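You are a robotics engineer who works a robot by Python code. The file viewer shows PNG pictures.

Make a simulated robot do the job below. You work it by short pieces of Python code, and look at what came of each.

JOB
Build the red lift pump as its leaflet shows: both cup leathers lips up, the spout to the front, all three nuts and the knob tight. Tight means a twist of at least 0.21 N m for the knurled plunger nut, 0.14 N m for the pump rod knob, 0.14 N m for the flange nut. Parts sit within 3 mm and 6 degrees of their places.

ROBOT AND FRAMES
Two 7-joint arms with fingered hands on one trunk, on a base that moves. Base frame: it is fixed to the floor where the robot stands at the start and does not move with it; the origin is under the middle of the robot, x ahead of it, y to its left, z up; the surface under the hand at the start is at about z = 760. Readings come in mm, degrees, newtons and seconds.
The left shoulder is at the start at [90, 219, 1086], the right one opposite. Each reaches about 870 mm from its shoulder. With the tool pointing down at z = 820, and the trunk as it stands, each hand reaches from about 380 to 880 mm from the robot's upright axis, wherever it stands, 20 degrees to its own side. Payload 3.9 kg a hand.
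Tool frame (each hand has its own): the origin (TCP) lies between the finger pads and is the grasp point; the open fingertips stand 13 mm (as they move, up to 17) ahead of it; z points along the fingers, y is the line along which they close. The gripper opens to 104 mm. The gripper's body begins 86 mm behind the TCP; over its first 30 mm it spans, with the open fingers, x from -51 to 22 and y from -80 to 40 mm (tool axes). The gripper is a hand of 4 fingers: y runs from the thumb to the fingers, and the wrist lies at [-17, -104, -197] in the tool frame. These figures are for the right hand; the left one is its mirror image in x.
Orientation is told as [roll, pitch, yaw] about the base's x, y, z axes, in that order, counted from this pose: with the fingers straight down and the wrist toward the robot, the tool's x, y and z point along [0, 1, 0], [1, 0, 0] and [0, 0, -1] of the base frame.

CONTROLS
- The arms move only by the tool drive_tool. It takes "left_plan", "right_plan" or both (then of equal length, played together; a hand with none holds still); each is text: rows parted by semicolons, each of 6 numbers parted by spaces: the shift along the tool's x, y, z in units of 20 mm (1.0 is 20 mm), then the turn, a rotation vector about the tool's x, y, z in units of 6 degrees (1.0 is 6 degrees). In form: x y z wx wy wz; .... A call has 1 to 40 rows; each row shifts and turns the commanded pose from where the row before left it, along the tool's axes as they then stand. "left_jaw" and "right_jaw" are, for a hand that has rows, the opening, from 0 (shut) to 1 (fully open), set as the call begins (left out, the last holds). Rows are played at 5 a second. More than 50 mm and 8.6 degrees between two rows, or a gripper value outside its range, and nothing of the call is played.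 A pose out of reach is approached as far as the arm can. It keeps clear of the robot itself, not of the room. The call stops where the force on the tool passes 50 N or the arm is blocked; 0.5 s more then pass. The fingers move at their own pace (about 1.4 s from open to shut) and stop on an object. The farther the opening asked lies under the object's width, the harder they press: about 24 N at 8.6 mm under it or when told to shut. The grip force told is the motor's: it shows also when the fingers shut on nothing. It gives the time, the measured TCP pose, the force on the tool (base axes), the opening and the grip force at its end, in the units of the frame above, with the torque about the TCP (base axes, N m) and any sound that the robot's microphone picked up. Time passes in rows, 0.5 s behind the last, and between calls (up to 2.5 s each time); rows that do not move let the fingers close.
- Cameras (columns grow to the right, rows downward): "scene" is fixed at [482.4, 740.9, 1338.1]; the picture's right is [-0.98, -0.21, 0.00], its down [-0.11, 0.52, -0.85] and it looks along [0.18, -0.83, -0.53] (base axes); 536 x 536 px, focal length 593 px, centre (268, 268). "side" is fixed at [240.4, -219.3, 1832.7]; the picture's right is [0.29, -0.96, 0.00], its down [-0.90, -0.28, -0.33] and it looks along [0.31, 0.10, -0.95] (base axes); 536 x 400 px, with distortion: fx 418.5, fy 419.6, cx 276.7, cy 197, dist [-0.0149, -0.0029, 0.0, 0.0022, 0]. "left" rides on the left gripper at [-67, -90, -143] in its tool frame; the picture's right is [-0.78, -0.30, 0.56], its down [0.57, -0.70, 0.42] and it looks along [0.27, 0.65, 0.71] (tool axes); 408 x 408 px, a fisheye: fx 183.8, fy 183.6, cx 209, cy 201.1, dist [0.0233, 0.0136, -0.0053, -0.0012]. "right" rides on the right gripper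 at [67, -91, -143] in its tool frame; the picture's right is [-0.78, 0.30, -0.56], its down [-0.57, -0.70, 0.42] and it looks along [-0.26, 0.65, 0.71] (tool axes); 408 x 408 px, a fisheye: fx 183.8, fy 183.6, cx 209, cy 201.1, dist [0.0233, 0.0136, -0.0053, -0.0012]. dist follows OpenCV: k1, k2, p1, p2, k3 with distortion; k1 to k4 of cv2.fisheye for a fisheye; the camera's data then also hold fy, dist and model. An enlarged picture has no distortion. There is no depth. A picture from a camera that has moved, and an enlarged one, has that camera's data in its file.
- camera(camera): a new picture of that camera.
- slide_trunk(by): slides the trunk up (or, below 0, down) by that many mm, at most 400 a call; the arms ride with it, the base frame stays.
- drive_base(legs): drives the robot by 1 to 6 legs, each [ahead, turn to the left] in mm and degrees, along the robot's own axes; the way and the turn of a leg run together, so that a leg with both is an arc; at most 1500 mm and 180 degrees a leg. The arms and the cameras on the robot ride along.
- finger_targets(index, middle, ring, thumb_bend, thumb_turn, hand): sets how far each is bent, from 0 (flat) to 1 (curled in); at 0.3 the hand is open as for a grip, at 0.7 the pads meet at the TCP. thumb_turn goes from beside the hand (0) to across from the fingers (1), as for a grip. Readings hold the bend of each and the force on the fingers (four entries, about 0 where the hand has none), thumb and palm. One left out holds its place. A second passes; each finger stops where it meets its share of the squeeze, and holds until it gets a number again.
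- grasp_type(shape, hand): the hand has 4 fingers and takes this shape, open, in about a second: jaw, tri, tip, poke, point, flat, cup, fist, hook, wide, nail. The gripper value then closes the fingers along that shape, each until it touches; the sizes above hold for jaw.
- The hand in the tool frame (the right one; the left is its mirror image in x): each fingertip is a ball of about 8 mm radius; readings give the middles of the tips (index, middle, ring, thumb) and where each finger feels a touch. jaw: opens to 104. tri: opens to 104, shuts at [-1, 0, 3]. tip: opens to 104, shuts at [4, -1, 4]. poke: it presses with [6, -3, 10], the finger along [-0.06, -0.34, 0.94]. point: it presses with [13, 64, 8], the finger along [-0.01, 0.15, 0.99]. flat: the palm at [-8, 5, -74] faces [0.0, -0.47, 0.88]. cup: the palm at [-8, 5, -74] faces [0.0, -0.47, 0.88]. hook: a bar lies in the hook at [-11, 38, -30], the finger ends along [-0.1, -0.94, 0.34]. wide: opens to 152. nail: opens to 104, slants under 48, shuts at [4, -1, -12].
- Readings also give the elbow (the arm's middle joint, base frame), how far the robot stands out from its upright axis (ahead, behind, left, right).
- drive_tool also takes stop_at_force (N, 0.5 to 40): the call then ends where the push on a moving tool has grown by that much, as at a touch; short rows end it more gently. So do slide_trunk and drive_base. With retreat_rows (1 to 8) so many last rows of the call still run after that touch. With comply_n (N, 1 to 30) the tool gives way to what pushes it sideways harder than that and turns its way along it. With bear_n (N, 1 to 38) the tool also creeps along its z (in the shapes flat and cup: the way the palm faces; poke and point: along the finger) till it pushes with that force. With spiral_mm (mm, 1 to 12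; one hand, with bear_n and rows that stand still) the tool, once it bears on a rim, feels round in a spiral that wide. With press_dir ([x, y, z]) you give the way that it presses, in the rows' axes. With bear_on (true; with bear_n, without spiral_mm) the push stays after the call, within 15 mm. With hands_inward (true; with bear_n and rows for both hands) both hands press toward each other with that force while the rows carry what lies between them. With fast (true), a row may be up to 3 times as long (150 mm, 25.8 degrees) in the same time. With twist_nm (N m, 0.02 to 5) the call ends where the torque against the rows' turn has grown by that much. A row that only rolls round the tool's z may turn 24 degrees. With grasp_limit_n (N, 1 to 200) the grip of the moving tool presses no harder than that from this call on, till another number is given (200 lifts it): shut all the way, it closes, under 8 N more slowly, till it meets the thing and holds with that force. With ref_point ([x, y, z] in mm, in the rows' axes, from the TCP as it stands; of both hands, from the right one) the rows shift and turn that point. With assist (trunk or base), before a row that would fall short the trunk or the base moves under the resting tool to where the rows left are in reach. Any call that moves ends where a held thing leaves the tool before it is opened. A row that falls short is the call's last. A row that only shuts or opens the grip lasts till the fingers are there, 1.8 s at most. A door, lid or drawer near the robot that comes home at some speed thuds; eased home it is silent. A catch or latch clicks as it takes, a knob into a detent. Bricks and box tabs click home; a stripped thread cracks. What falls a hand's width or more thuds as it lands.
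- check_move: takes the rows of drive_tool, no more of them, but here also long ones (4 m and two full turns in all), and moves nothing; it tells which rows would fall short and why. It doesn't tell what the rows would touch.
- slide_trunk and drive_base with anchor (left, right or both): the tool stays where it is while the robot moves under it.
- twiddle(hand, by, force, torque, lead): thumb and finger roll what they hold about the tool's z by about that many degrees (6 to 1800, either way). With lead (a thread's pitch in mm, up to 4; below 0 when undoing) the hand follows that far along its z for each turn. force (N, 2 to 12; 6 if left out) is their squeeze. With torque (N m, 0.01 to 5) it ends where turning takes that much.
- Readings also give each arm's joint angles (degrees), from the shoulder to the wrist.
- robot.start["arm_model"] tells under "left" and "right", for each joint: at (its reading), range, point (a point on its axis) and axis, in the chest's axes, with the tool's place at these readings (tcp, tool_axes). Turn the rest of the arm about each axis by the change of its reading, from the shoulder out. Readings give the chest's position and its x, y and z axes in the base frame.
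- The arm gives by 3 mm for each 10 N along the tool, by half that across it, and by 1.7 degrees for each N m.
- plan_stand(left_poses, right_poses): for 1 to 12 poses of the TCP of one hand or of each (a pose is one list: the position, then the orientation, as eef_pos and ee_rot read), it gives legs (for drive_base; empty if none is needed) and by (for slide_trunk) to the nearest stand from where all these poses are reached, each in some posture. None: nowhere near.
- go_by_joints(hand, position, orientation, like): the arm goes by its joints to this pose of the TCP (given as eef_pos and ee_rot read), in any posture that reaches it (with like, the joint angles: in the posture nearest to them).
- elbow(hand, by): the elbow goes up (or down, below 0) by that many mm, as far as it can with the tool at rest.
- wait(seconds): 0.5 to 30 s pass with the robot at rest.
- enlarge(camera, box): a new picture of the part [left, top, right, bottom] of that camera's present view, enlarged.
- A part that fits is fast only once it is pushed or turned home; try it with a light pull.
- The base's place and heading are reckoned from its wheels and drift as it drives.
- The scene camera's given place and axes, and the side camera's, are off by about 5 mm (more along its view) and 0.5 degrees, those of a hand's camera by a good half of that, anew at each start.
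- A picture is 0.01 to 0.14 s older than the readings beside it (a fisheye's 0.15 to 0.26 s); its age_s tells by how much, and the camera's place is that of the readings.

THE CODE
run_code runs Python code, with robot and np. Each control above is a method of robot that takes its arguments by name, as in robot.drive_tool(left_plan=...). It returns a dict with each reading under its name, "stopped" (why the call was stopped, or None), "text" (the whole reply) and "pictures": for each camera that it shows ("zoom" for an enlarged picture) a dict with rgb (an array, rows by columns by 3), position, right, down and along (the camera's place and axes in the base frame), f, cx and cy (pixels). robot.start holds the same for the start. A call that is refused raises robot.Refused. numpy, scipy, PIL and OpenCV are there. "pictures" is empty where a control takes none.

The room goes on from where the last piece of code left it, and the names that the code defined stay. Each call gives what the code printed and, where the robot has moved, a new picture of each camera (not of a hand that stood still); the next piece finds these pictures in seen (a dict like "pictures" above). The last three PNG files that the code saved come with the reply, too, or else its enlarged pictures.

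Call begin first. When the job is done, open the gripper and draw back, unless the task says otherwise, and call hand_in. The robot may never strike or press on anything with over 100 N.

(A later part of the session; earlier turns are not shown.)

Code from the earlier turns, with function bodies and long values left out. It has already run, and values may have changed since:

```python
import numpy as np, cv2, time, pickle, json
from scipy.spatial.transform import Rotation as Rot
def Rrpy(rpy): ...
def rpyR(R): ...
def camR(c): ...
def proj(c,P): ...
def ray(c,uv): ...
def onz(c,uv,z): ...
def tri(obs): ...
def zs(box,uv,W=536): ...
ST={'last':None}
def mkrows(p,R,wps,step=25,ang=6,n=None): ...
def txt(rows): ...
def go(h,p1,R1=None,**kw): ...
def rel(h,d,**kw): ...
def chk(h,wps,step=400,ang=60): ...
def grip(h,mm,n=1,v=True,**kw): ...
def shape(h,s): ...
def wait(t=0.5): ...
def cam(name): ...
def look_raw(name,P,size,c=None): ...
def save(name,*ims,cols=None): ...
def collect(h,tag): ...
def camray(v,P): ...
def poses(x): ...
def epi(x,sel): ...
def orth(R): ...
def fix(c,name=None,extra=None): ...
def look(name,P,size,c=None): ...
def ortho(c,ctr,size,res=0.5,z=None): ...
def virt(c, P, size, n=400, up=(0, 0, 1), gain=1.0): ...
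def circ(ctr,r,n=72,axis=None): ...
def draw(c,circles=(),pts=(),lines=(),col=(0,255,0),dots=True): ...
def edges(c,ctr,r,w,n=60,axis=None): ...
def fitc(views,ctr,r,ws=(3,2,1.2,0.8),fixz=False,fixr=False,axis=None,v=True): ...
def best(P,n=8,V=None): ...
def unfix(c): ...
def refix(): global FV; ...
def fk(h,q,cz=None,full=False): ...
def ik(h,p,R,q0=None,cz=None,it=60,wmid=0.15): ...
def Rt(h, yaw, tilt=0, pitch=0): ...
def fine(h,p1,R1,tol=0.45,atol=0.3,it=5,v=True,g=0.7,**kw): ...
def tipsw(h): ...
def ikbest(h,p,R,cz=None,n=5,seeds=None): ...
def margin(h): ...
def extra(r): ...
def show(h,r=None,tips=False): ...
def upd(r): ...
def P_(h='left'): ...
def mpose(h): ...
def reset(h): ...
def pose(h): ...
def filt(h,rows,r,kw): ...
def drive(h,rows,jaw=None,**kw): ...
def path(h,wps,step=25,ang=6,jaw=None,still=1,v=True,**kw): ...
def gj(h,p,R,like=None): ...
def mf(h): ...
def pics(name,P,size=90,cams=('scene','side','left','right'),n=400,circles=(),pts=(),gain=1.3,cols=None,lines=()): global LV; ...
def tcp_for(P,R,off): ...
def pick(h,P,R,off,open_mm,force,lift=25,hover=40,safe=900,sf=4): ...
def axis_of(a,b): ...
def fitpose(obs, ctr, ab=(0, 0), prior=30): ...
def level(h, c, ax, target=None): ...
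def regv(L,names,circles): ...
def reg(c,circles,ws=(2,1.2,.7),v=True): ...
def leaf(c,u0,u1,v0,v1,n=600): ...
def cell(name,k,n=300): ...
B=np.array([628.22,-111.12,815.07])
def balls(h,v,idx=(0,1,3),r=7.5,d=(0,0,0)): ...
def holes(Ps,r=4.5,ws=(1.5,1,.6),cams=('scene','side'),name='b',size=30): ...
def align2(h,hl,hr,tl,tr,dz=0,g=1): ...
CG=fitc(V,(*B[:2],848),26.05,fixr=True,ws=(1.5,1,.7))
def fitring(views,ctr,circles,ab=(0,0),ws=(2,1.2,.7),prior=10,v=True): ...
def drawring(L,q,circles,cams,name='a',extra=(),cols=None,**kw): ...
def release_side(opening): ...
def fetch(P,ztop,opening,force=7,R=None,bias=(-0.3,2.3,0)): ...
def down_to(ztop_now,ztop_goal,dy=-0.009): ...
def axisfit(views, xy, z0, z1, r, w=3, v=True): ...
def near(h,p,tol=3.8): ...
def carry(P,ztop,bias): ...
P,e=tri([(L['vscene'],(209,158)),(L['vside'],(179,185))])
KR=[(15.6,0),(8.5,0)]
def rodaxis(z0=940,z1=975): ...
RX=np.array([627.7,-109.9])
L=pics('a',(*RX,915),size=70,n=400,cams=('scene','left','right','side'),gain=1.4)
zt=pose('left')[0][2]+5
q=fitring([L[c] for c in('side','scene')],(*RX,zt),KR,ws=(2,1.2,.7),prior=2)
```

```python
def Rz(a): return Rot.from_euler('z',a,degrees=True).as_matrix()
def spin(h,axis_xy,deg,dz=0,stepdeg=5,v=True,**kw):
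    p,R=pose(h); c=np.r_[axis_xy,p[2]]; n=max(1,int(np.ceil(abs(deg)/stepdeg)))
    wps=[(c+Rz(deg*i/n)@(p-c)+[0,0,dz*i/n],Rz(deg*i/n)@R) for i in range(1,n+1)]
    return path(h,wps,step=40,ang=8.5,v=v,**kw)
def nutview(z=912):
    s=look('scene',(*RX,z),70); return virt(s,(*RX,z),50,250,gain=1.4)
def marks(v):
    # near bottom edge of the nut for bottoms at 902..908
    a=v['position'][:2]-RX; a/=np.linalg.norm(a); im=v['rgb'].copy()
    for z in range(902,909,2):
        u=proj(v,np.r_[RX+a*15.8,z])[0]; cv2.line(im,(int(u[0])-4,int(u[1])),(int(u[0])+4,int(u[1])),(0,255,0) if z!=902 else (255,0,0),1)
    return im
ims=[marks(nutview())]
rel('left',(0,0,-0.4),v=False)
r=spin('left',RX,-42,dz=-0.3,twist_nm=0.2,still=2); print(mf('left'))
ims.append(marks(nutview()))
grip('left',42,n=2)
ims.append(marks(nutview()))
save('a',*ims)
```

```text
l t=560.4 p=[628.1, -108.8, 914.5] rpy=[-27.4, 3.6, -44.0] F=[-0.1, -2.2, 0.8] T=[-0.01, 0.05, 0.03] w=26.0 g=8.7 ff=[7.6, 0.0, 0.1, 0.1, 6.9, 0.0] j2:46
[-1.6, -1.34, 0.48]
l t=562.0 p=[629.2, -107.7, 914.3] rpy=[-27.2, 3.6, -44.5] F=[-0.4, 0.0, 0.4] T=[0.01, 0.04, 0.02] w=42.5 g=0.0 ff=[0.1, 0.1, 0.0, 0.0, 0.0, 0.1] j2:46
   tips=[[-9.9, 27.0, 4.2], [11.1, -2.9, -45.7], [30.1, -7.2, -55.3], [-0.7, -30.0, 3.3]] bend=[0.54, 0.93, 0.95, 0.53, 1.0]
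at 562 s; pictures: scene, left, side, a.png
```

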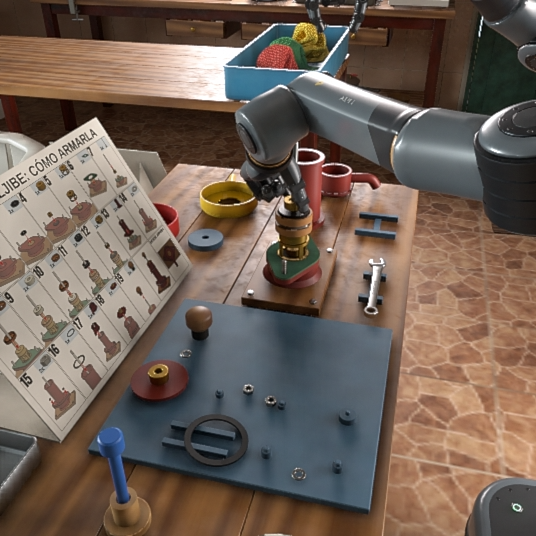

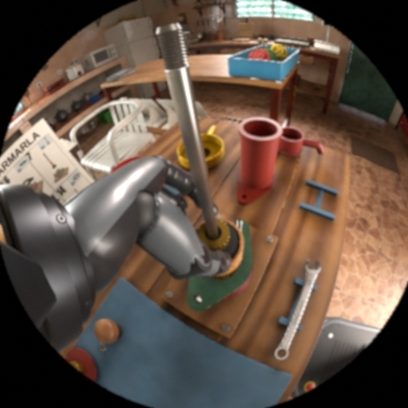

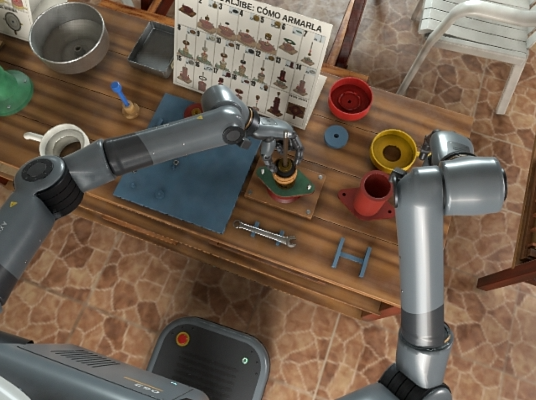

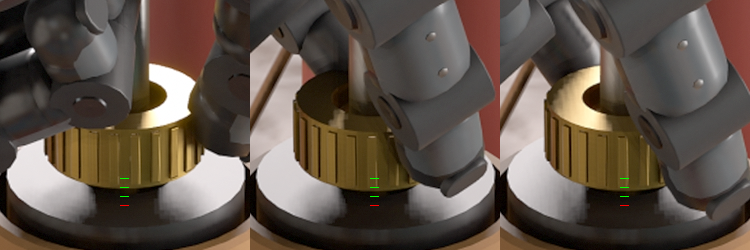

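```python
AXr=RX-[1.5,0.3]; offr=np.array([-4.2,-1.3,3.4])
def kpose(yaw,zv):
    R=Rt('left',yaw,27,4.2); return tcp_for((*AXr,zv-1.5),R,offr),R
def kyaw():
    R=pose('left')[1]@Rt('left',0,27,4.2).T; return np.degrees(np.arctan2(R[1,0],R[0,0]))
def karc(y1,z0,z1,stepdeg=5,**kw):
    y0=kyaw(); n=max(1,int(np.ceil(abs(y1-y0)/stepdeg)))
    return path('left',[kpose(y0+(y1-y0)*i/n,z0+(z1-z0)*i/n) for i in range(1,n+1)],step=40,ang=8.5,v=False,**kw)
def kstroke(zv,y0=45,y1=-40,force=8,tw=0.15,dz=-0.5,stepdeg=5):
    karc(y0,zv,zv,stepdeg=7.5)
    im=marks(nutview())
    grip('left',0,n=3,grasp_limit_n=force,v=False); f0=mf('left'); w=ST['last']['left_gripper_width']
    r=karc(y1,zv,zv+dz,stepdeg=stepdeg,twist_nm=tw,still=3)
    print(f"z={zv:.1f} w={w} yaw={kyaw():.0f} F0={f0} F1={mf('left')} T={r['left_torque']} ff={r['left_finger forces']} {margin('left')}",r['stopped'])
    grip('left',42,n=2,v=False)
    return im,r
ims=[]; zv=914.2
for i in range(4):
    im,r=kstroke(zv); ims.append(im); zv-=0.4
    if r['stopped']: break
karc(20,zv,zv,stepdeg=7.5); ims.append(marks(nutview()))
save('a',*ims); rodaxis(1020,1055)
```

```text
z=914.2 w=26.0 yaw=-40 F0=[0.17, 0.08, -0.12] F1=[-1.06, 0.79, 0.67] T=[-0.01, -0.02, 0.03] ff=[6.5, 0.0, 0.0, 0.0, 7.5, 0.1] j2:47 None
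z=913.8 w=25.4 yaw=-40 F0=[0.17, -0.09, 0.02] F1=[0.35, -0.47, 1.25] T=[0.03, -0.01, -0.01] ff=[7.7, 0.0, 0.0, 0.1, 7.0, 0.1] j2:48 None
z=913.4 w=26.6 yaw=-40 F0=[0.48, 0.18, 0.11] F1=[0.3, 0.24, 0.79] T=[0.01, 0.0, 0.05] ff=[6.5, 0.0, 0.1, 0.0, 5.4, 0.0] j2:48 None
z=913.0 w=27.6 yaw=-40 F0=[-0.09, 0.0, -0.08] F1=[0.44, -0.11, 0.37] T=[-0.03, 0.03, 0.04] ff=[6.6, 0.0, 0.0, 0.0, 6.1, 0.0] j2:49 None
axis [ 625.91 -111.03] [1.95 0.6 ]
at 607 s; pictures: scene, left, side, a.png
```

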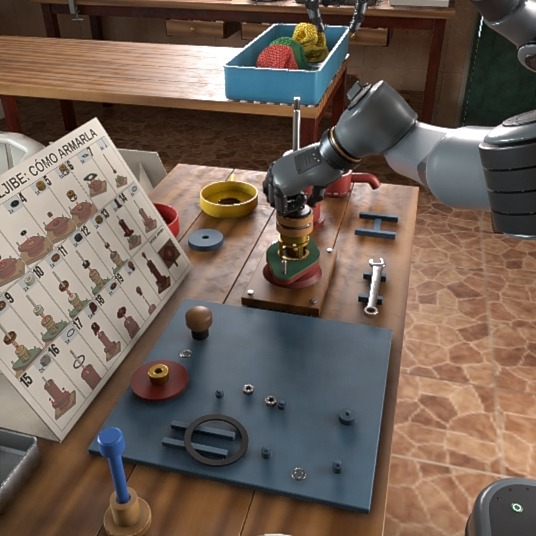

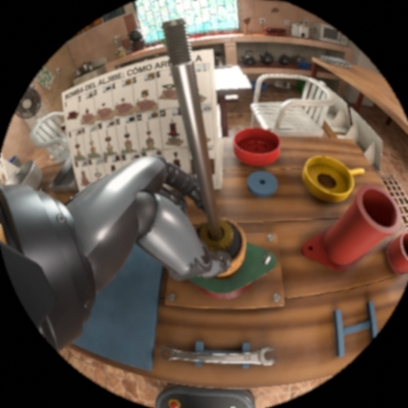

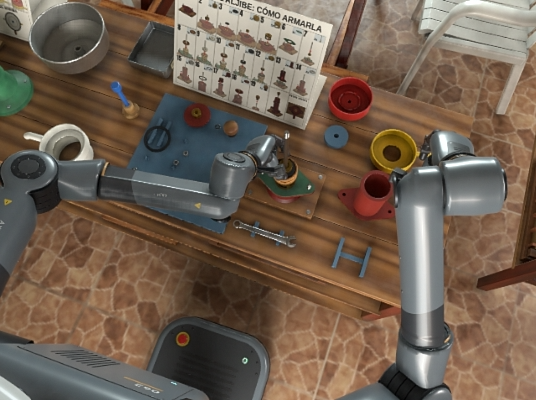

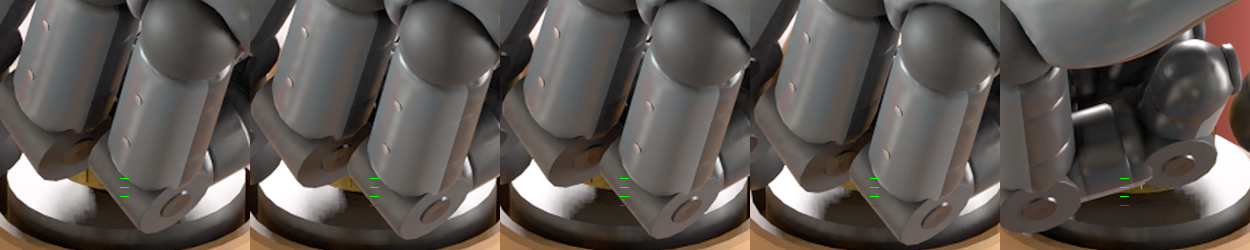

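```python
karc(-30,913,913,stepdeg=7.5)
rodaxis(1020,1055); rodaxis(925,950)
L=pics('a',(*RX,870),size=130,n=600,cams=('scene','right'),gain=1.4,lines=[((*B[:2],815),(*B[:2],950))],circles=[(CG[:3],26.05)])
save('b',marks(nutview()))
```

```text
axis [ 627.6 -110.5] [0.2  0.55]
axis [ 625.12 -110.84] [2.7 0.2]
at 609 s; pictures: scene, left, side, a.png, b.png
```

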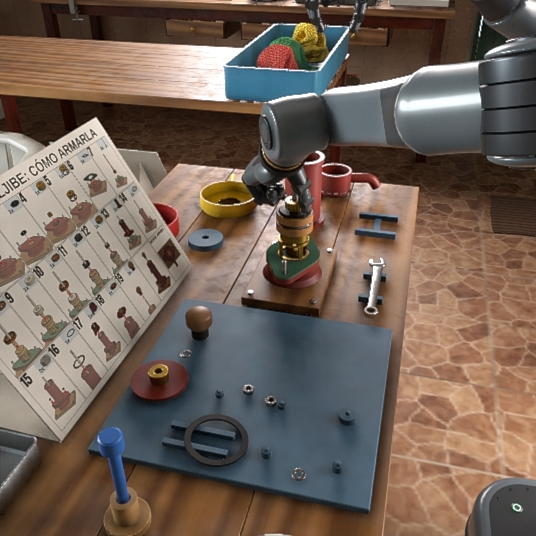

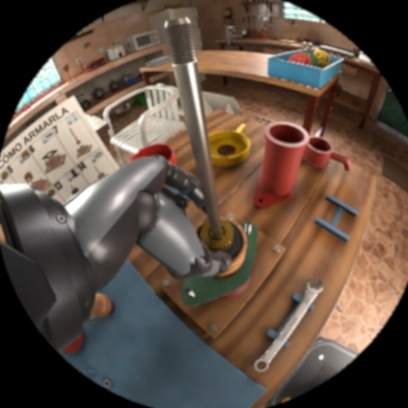

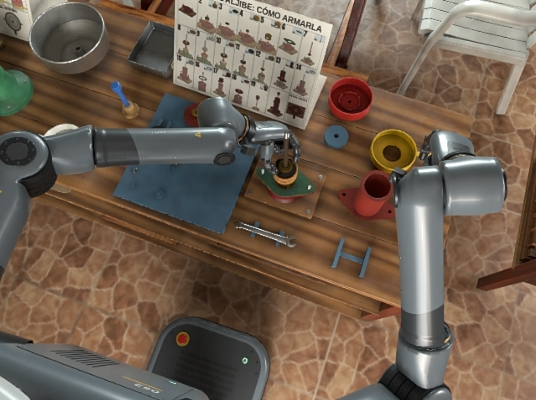

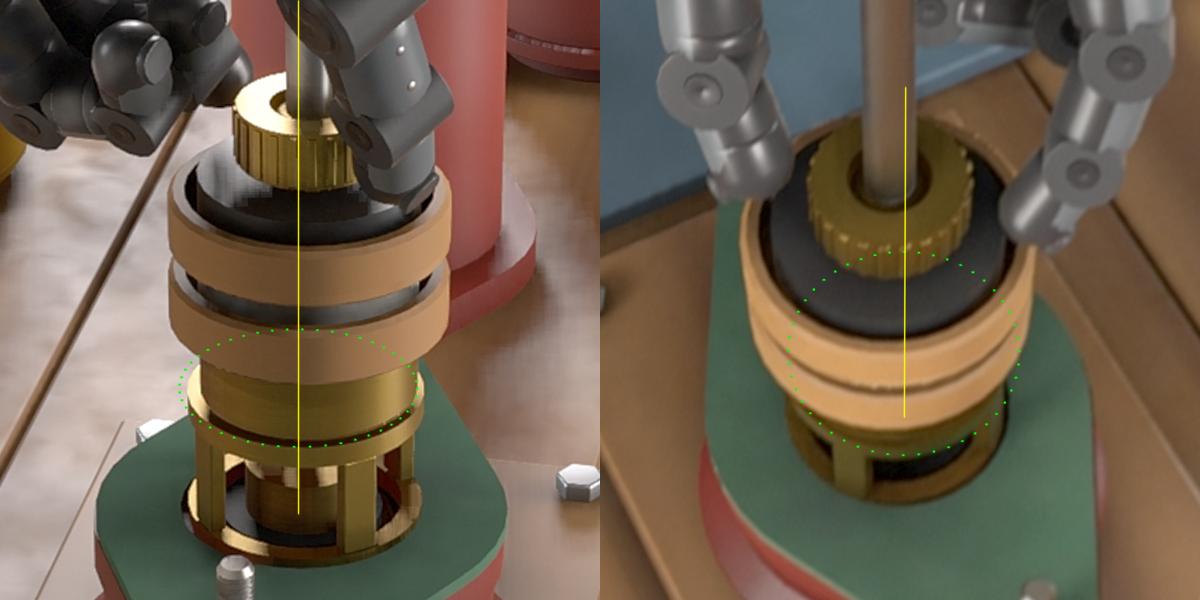

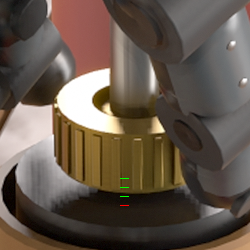

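```python
print(ST['last']['left_joint angles'],ST['last']['left_elbow'])
karc(-10,913,913,stepdeg=7.5)
p,R=pose('left'); go('left',p+Rz(-10)@[0,70,40],R,step=12)
upd(robot.elbow(hand='left',by=-120)); reset('left'); print(ST['last']['left_joint angles'],ST['last']['left_elbow'])
rt=rodaxis(1020,1055); rb=rodaxis(925,950)
shape('right','tip'); grip('right',80,v=False)
Rf=Rt('right',8,47,6); offf=np.array([4.8,-1,2.5])
FT=np.r_[rb,857]
tp=tcp_for(FT,Rf,offf); back=-Rf[:,2]
print(ik('right',tp,Rf,[25,35,-20,100,60,-60,30],wmid=0.02))
print(chk('right',[((560,-300,1060),Rf),(tp+back*110,Rf),(tp,Rf)]).split('\n')[0]); print(ST['last']['right_joint angles'],ST['last']['right_elbow'])
```

```text
[79.4, 30.6, -88.8, 76.3, 94.1, -29.8, 35.4] [374.5, 270.3, 1202.1]
l t=611.9 p=[639.8, -35.5, 952.1] rpy=[-26.8, 4.0, -11.8] F=[0.4, -0.9, -0.6] T=[0.01, 0.03, -0.03] w=41.6 g=0.0 ff=[0.0, 0.0, 0.0, 0.0, 0.0, 0.0] j3:49
[56.7, 38.5, -60.9, 93.4, 54.1, -50.8, 63.8] [329.3, 337.4, 1122.9]
axis [ 624.94 -111.26] [2.95 0.55]
axis [ 624.93 -110.9 ] [2.9 0.2]
(array([ 24.27,  30.27, -20.12,  83.5 ,  73.62, -55.02,  16.62]), np.float64(4.2235523443879656e-13), 53.270073507446156, array([ 220.42, -349.72, 1006.15]))
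every row is in reach
[31.3, 54.5, 1.4, 107.6, 50.7, -95.5, 21.7] [225.4, -446.8, 1105.3]
at 616 s; pictures: scene, right, left, side, 1123_zoom.png, 1125_zoom.png, 1127_zoom.png
```

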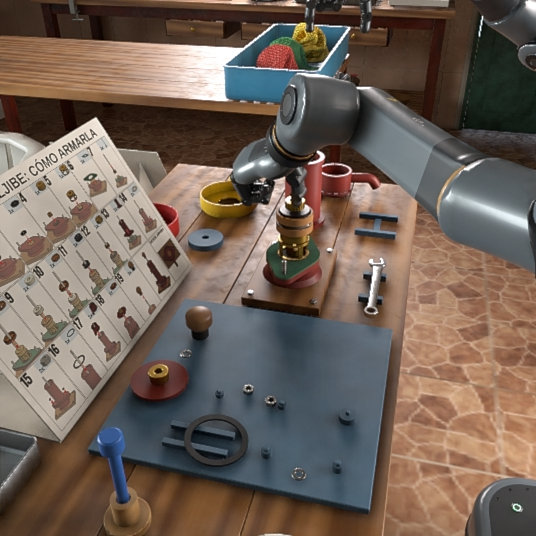

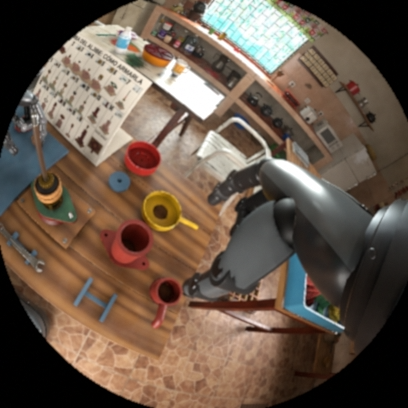

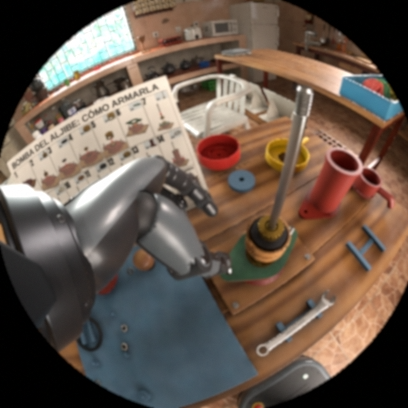

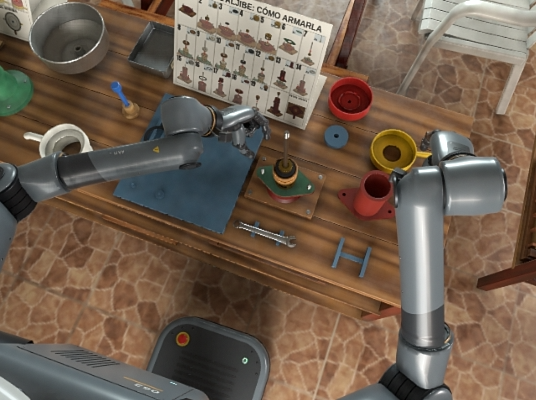

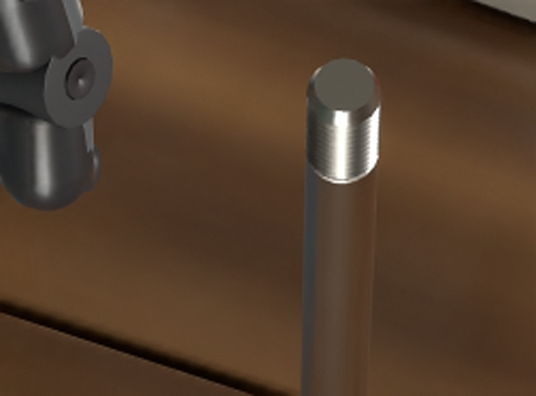

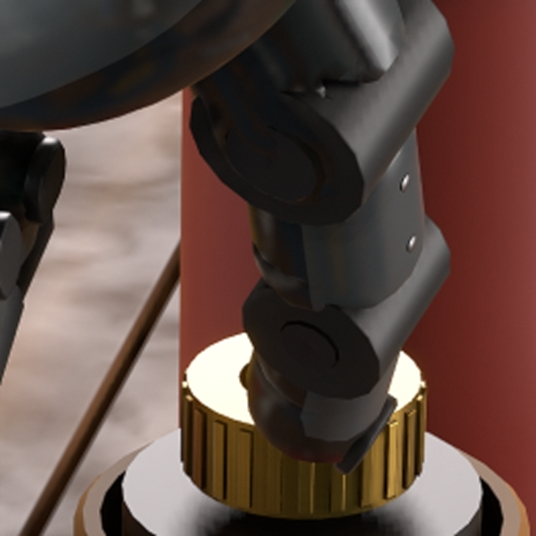

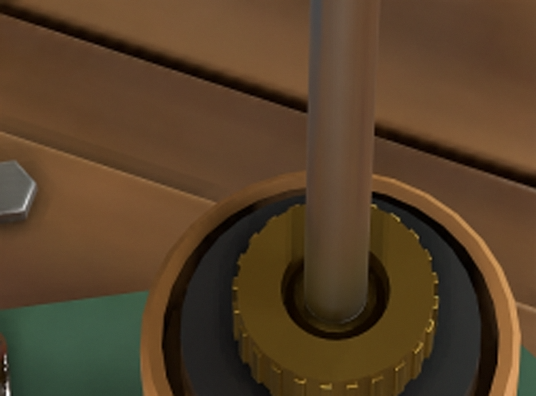

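```python
go('left',(700,20,960),Rt('left',-10,27,4.2),v=False)
RX=np.array([625.8,-111.0]); RX=rodaxis(930,975)
FT=np.r_[RX,857]; tp=tcp_for(FT,Rf,offf)
path('right',[((560,-300,1060),Rf),(tp+back*110,Rf),(tp+back*60,Rf)],step=20); near('right',tp+back*60)
r=go('right',tp+back*20,Rf,step=5,stop_at_force=2)
L=pics('a',FT+[0,0,10],size=150,n=500,cams=('scene','right','left','side'),gain=1.4,cols=2)
```

```text
axis [ 625.9  -110.66] [-0.15 -0.3 ]
r t=621.8 p=[640.1, -159.5, 894.5] rpy=[47.1, 4.1, 12.4] F=[0.4, 0.4, -1.1] T=[-0.02, 0.0, 0.03] w=78.6 g=0.1 ff=[0.0, 0.1, 0.1, 0.1, 0.0, 0.0] j6:43
r t=624.0 p=[632.4, -130.4, 868.8] rpy=[47.0, 4.2, 12.5] F=[0.2, 0.2, 0.0] T=[0.01, 0.01, -0.02] w=78.6 g=0.1 ff=[0.0, 0.0, 0.1, 0.0, 0.1, 0.0] j2:41
at 624 s; pictures: scene, right, left, side, a.png
```

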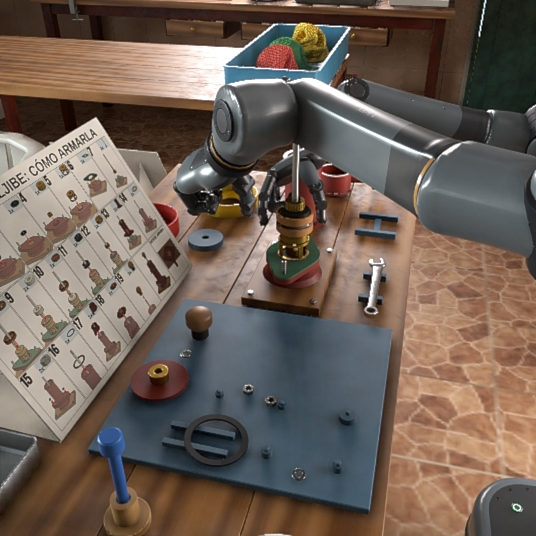

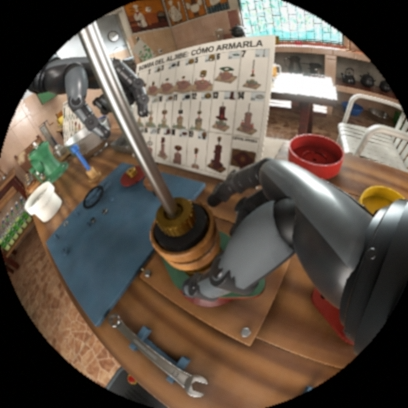

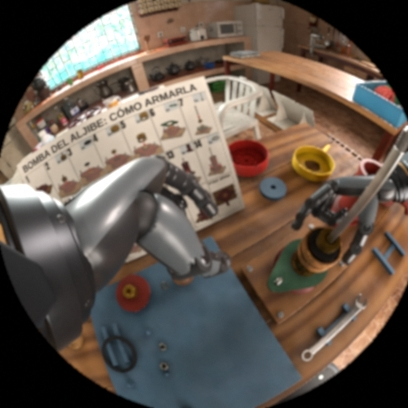

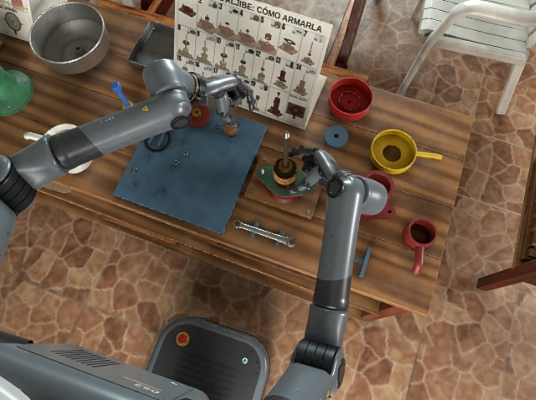

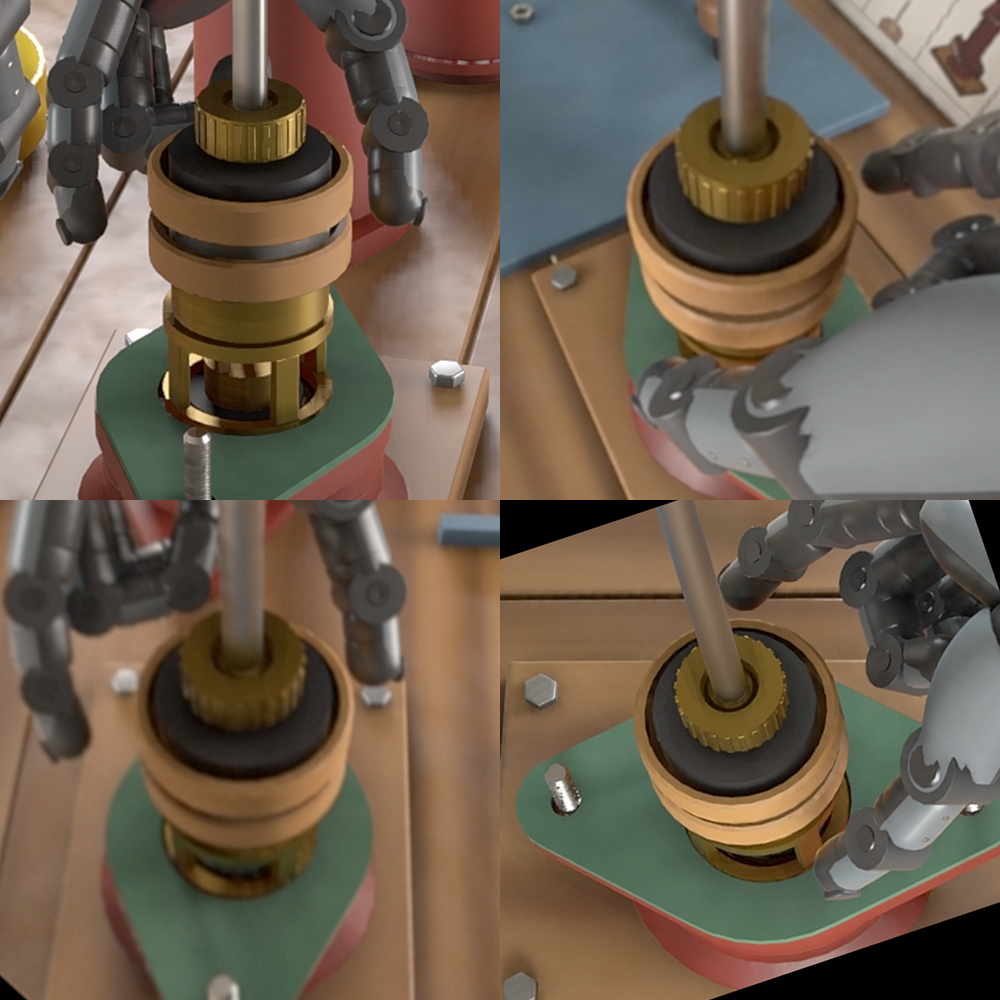

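```python
lat=Rz(12)@np.array([0,-1.,0])
r=go('right',tp+lat*3.5,Rf,step=2.5,stop_at_force=2)
grip('right',60,n=2,v=False)
L=pics('b',FT,size=120,n=400,cams=('scene','right','side'),gain=1.4)
grip('right',0,n=4,grasp_limit_n=10); print(mf('right'))
L=pics('a',FT,size=120,n=400,cams=('scene','right','side'),gain=1.4)
rodaxis(930,975)
```

```text
r t=626.0 p=[629.8, -119.5, 855.3] rpy=[47.0, 4.2, 12.6] F=[0.3, 0.9, 0.2] T=[0.0, -0.01, 0.02] w=78.6 g=0.0 ff=[0.0, 0.1, 0.0, 0.0, 0.0, 0.1] j2:40
r t=629.3 p=[630.6, -119.7, 854.9] rpy=[47.0, 4.2, 12.3] F=[0.6, -0.5, 0.3] T=[-0.04, 0.05, -0.04] w=42.9 g=10.6 ff=[8.9, 0.0, 0.0, 0.0, 8.3, 0.0] j2:40
   tips=[[9.1, 26.5, 3.9], [-11.1, -2.9, -52.8], [-30.1, -7.4, -60.4], [-1.5, -31.0, 2.8]] bend=[0.56, 0.98, 1.0, 0.53, 1.0]
[0.15, -0.06, 0.12]
axis [ 625.71 -110.77] [0.2  0.05]
at 629 s; pictures: scene, right, side, b.png, a.png
```

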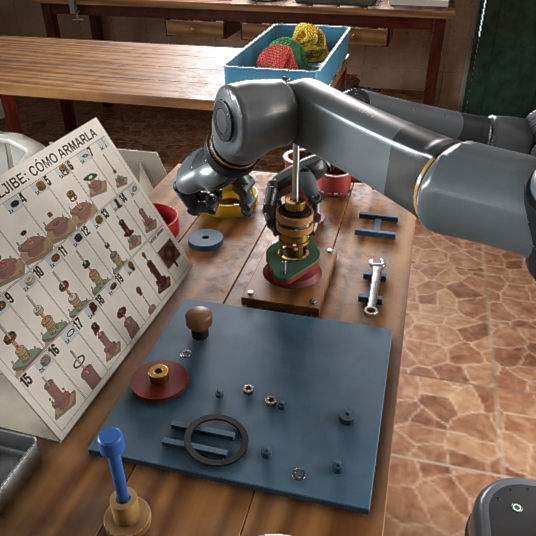

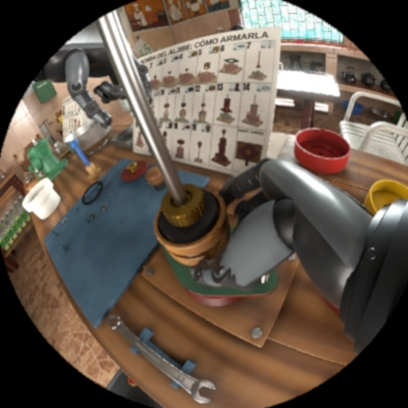

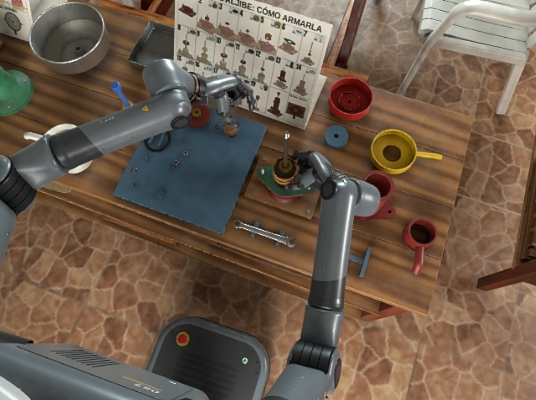

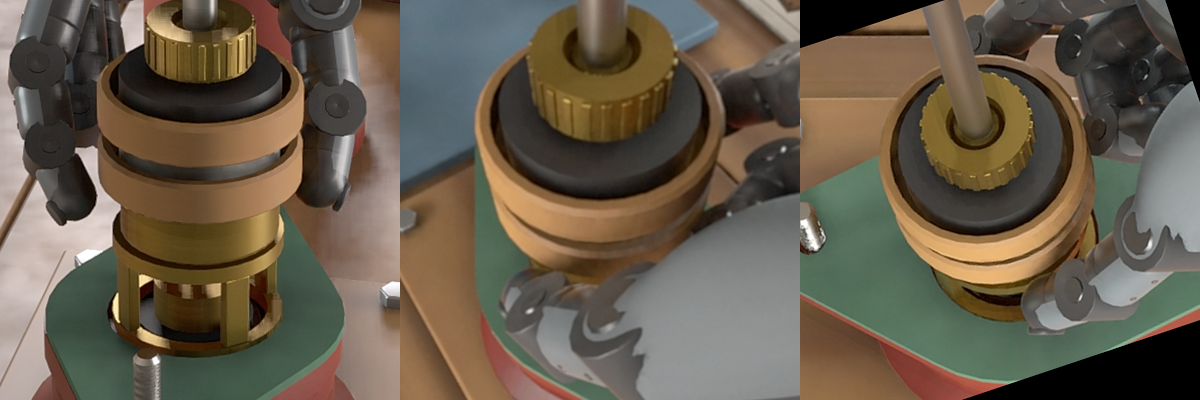

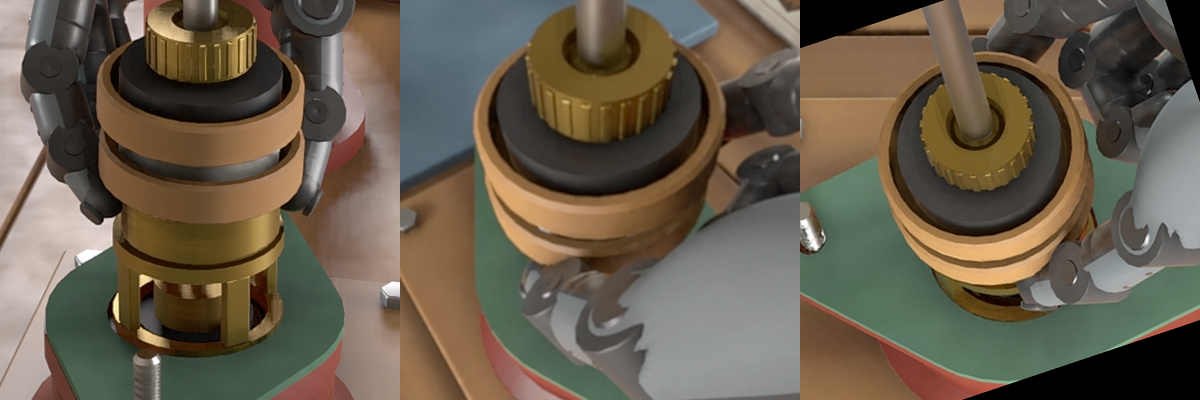

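```python
grip('right',58,n=2,v=False)
rel('right',(-1,0.5,-3),step=1,stop_at_force=2)
grip('right',0,n=4,grasp_limit_n=10); print(mf('right'))
a=rodaxis(930,975)
rel('right',np.r_[B[:2]-a,0],step=0.7,still=3); print(mf('right'))
RX=np.array(B[:2]); RX=rodaxis(930,975)
L=pics('a',(*RX,865),size=120,n=500,cams=('scene','right','side'),gain=1.4,lines=[((*B[:2],815),(*B[:2],950))])
```

```text
r t=632.0 p=[628.7, -119.8, 852.1] rpy=[47.0, 4.1, 12.5] F=[0.1, -0.4, 0.4] T=[0.01, 0.03, 0.02] w=59.0 g=0.1 ff=[0.1, 0.1, 0.1, 0.1, 0.0, 0.0] j2:40
r t=634.1 p=[628.8, -119.6, 852.2] rpy=[47.0, 4.3, 12.4] F=[1.3, 0.1, -0.7] T=[-0.02, 0.05, -0.02] w=42.1 g=9.6 ff=[10.1, 0.0, 0.0, 0.1, 9.0, 0.0] j2:40
   tips=[[9.5, 27.4, 3.5], [-11.1, -3.1, -55.1], [-29.8, -6.6, -62.9], [-0.1, -32.0, 2.8]] bend=[0.55, 0.99, 1.0, 0.53, 1.0]
[0.65, 0.35, -0.02]
axis [ 625.61 -110.74] [ 0.3 -0. ]
r t=635.6 p=[630.7, -120.3, 852.4] rpy=[47.0, 4.3, 12.5] F=[-1.3, 1.6, 0.5] T=[-0.01, 0.05, 0.02] w=41.9 g=10.2 ff=[8.7, 0.0, 0.1, 0.0, 10.1, 0.0] j2:40
[-1.46, 0.85, 0.33]
axis [ 626.26 -110.94] [ 1.9 -0.7]
at 636 s; pictures: scene, side, a.png
```

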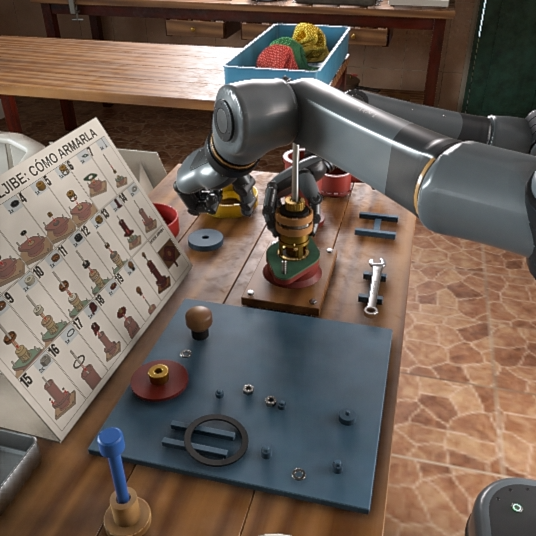

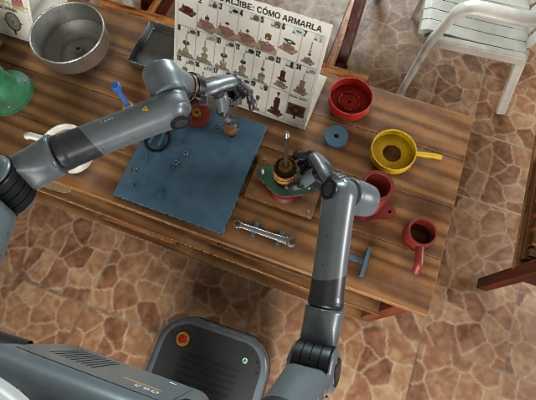

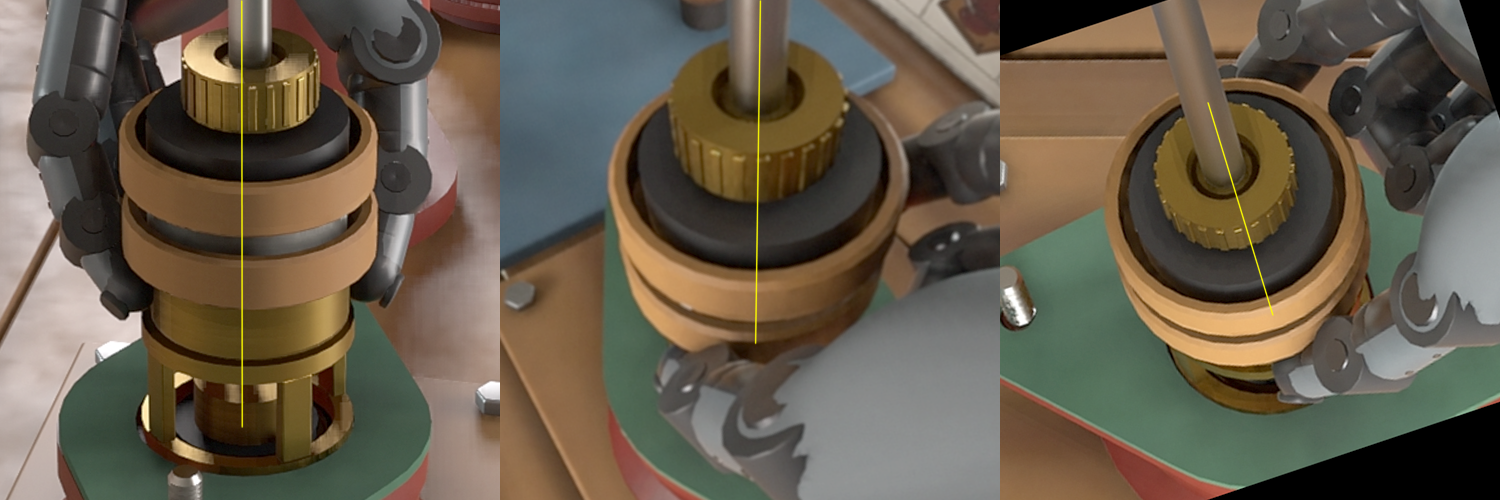

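```python
tot=np.zeros(2)
for i in range(6):
    d=np.clip(B[:2]-RX,-1,1)*[1,0.5]
    if abs(B[0]-RX[0])<0.35: break
    rel('right',np.r_[d,0],step=0.5,still=3,v=False); tot+=d; print(mf('right'),end=' '); RX=rodaxis(930,975)
f=np.array(mf('right')); rel('right',np.r_[f[:2]*0.7,0],step=0.5,still=3,v=False); print(tot,mf('right')); RX=rodaxis(930,975)
L=pics('a',(*RX,865),size=120,n=500,cams=('scene','side'),gain=1.4,lines=[((*B[:2],815),(*B[:2],950))])
axisfit([(L['scene'],843.5,847,26),(L['side'],930,950,5)],RX,0,0,0)
```

```text
[-1.72, 0.12, 0.38] axis [ 626.93 -111.01] [-0.65  0.25]
[-1.92, 0.23, 0.47] axis [ 628.09 -111.26] [-1.1   0.55]
[ 2.   -0.14] [1.25, 0.63, 0.66]
axis [ 628.07 -111.16] [-0.  -0.1]
axis [ 627.34 -111.31] [ 0.75 -0.05]
at 640 s; pictures: scene, side, a.png
```

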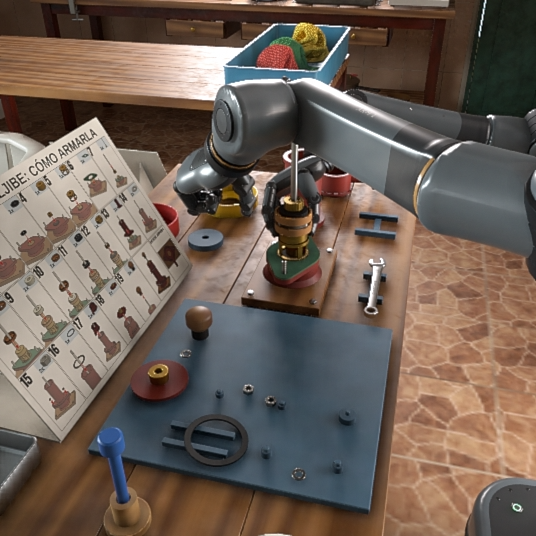

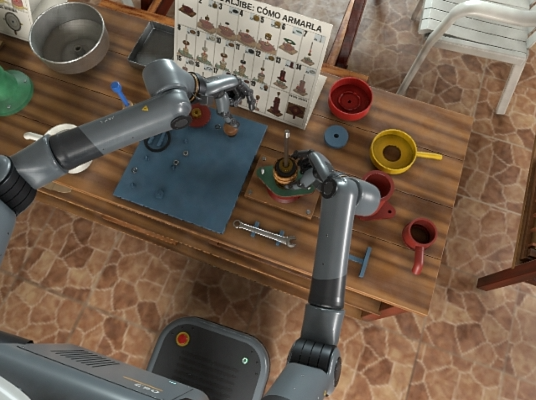

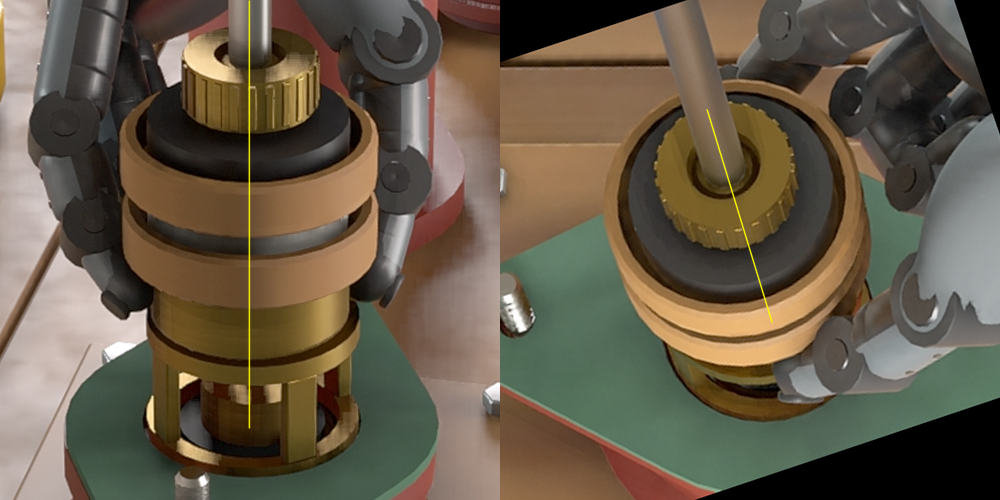

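```python
RX=np.array([628.1,-111.2]); AXr=RX+[0.3,0.5]
rel('right',(0.5,0,0),v=False)
zv=913.5
p,R=kpose(-5,zv)
path('left',[(p+[0,70,40],R),(p+[0,12,14],R)],step=15,v=False)
r=go('left',p,R,step=4,stop_at_force=2); assert not r['stopped']
r=karc(25,zv,zv,stop_at_force=2); show('left'); assert not r['stopped']
def nutz():
    # height of the nut's lower edge as the scene camera sees it (left part of the nut)
    s=look('scene',(*RX,908),70); a=s['position'][:2]-RX; a0=np.arctan2(a[1],a[0])
    zs=np.arange(899,910,0.05); an=a0+np.radians(np.linspace(-55,-5,30))
    P=np.zeros((30,len(zs),3)); P[...,0]=RX[0]+15.7*np.cos(an)[:,None]; P[...,1]=RX[1]+15.7*np.sin(an)[:,None]; P[...,2]=zs
    uv=(proj(s,P.reshape(-1,3))-.5).astype(np.float32).reshape(30,-1,2); im=cv2.remap(s['rgb'].astype(np.float32),uv[...,0],uv[...,1],cv2.INTER_LINEAR)
    y=((im[...,0]-im[...,2])/(im.sum(2)+30)).mean(0); k=np.argmax(y>(y[:20].mean()+y[-30:].mean())/2)
    return round(zs[k],2),virt(s,(*RX,912),50,250,gain=1.4)
def kstroke(zv,y0=25,y1=-40,force=8,tw=0.15,dz=-0.4,stepdeg=5):
    karc(y0,zv,zv,stepdeg=7.5)
    grip('left',0,n=3,grasp_limit_n=force,v=False); f0=mf('left'); w=ST['last']['left_gripper_width']
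    r=karc(y1,zv,zv+dz,stepdeg=stepdeg,twist_nm=tw,still=3); f1=mf('left')
    grip('left',42,n=2,v=False); h,v=nutz()
    print(f"z={zv:.1f} nut={h} w={w} yaw={kyaw():.0f} F1={f1} TL={r['left_torque']} TR={r['right_torque']} FR={r['right_contact_force']} ff={r['left_finger forces']} {margin('left')}",r['stopped'])
    return marks(v),r,h
ims=[]
for i in range(4):
    im,r,h=kstroke(zv); ims.append(im); zv-=0.3
    if r['stopped']: break
save('a',*ims); rodaxis(930,960)
```

```text
l t=644.3 p=[631.1, -104.5, 913.2] rpy=[-27.0, 3.6, -7.1] F=[0.3, -0.9, 0.1] T=[0.02, -0.01, -0.03] w=41.6 g=0.0 ff=[0.1, 0.1, 0.1, 0.0, 0.0, 0.0] j2:50
l t=646.3 p=[627.5, -104.5, 912.8] rpy=[-27.0, 3.8, 23.3] F=[0.6, 0.4, 0.1] T=[-0.02, -0.01, -0.02] w=41.6 g=0.1 ff=[0.0, 0.1, 0.0, 0.0, 0.0, 0.0] j2:42
z=913.5 nut=904.0 w=23.9 yaw=-40 F1=[1.09, 0.08, 0.56] TL=[0.01, 0.03, 0.07] TR=[0.0, 0.05, -0.02] FR=[-1.4, 0.6, 0.1] ff=[8.0, 0.1, 0.1, 0.1, 7.3, 0.1] j2:45 None
z=913.2 nut=903.75 w=24.0 yaw=-40 F1=[-1.68, -0.93, 2.66] TL=[-0.01, 0.05, 0.03] TR=[-0.02, 0.04, -0.04] FR=[1.7, 0.5, 0.0] ff=[7.8, 0.0, 0.0, 0.0, 7.9, 0.0] j2:46 None
z=912.9 nut=903.15 w=24.9 yaw=-40 F1=[-1.86, -0.32, 1.88] TL=[0.01, 0.03, 0.02] TR=[-0.01, 0.04, -0.06] FR=[1.2, 0.4, 0.6] ff=[7.1, 0.0, 0.0, 0.1, 8.0, 0.0] j2:46 None
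z=912.6 nut=899.1 w=26.4 yaw=-40 F1=[2.85, 1.4, 2.87] TL=[0.07, -0.49, 0.11] TR=[-0.03, 0.04, 0.07] FR=[-2.6, -2.4, 0.9] ff=[0.0, 0.2, 0.0, 0.0, 0.1, 0.1] j2:47 None
axis [ 627.35 -114.32] [1.25 2.8 ]
at 686 s; pictures: scene, right, left, side, a.png
```

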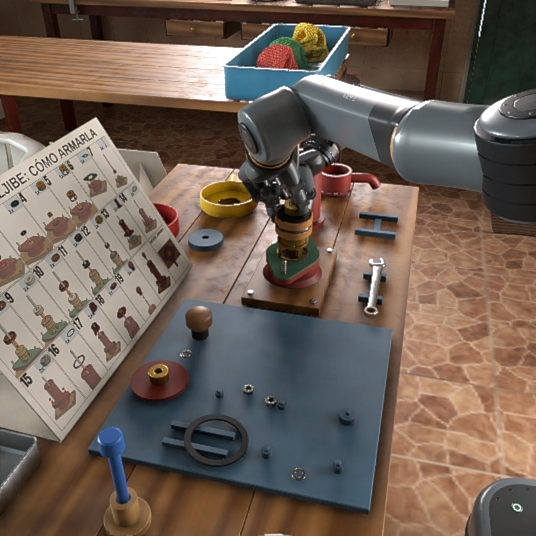

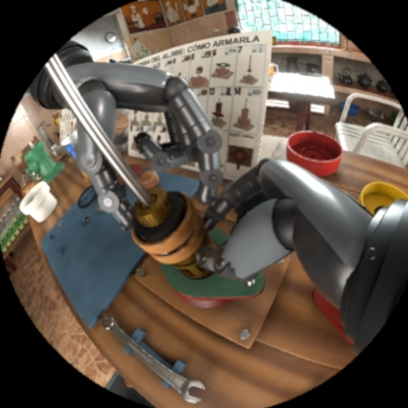

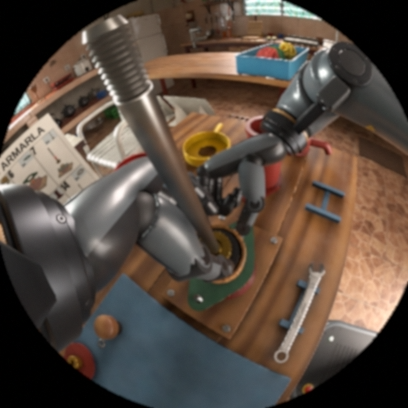

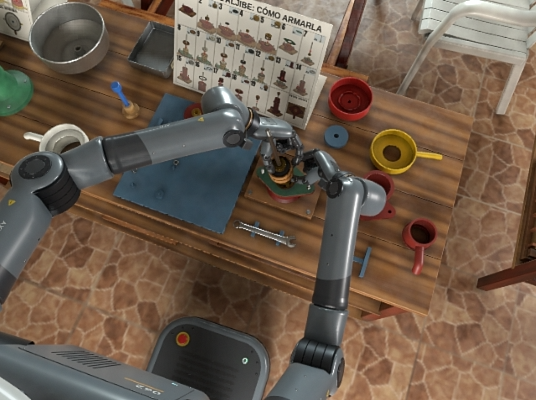

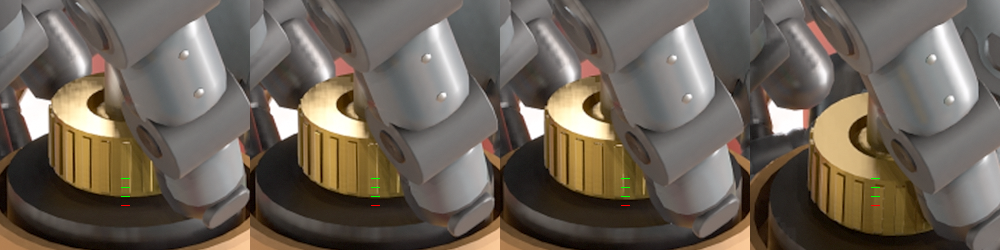

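```python
wait(0.5); show('left',tips=True); show('right',tips=True); print(mf('left'),mf('right'))
L=pics('a',(*RX,865),size=140,n=600,cams=('scene','right','side','left'),gain=1.4,lines=[((*B[:2],815),(*B[:2],950))],cols=2)
L2=pics('b',(RX[0],RX[1]+10,1000),size=260,n=500,cams=('scene','right','side'),gain=1.4,lines=[((*B[:2],900),(*B[:2],1083))])
```

```text
l t=686.1 p=[632.5, -108.1, 910.6] rpy=[-26.6, 3.8, -42.0] F=[-3.6, 2.9, -0.5] T=[-0.03, -0.02, 0.04] w=45.8 g=0.0 ff=[0.0, 0.0, 0.0, 0.0, 4.7, 0.0] j2:47
   tips=[[-9.3, 28.2, 4.0], [10.5, -3.1, -45.9], [30.5, -7.3, -54.4], [-0.1, -32.6, 3.1]] bend=[0.54, 0.93, 0.95, 0.52, 1.0]
r t=686.1 p=[635.9, -131.8, 859.0] rpy=[46.7, 3.9, 11.7] F=[5.8, -18.3, 8.0] T=[-0.1, 0.24, -0.06] w=14.9 g=5.0 ff=[10.3, 0.1, 0.0, 0.1, 15.3, 0.0] j2:40
   tips=[[7.8, 15.1, 4.9], [-10.9, -2.8, -52.0], [-29.4, -6.0, -59.9], [-1.0, -15.2, 2.1]] bend=[0.63, 0.97, 0.99, 0.64, 1.0]
[-2.8, 2.72, -0.55] [5.72, -18.49, 8.75]
Traceback (most recent call last):
  File "code97", line 4, in <module>
    L2=pics('b',(RX[0],RX[1]+10,1000),size=260,n=500,cams=('scene','right','side'),gain=1.4,lines=[((*B[:2],900),(*B[:2],1083))])
Refused: -110 is not a number from 0 to 408
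at 686 s; pictures: scene, side, a.png
```

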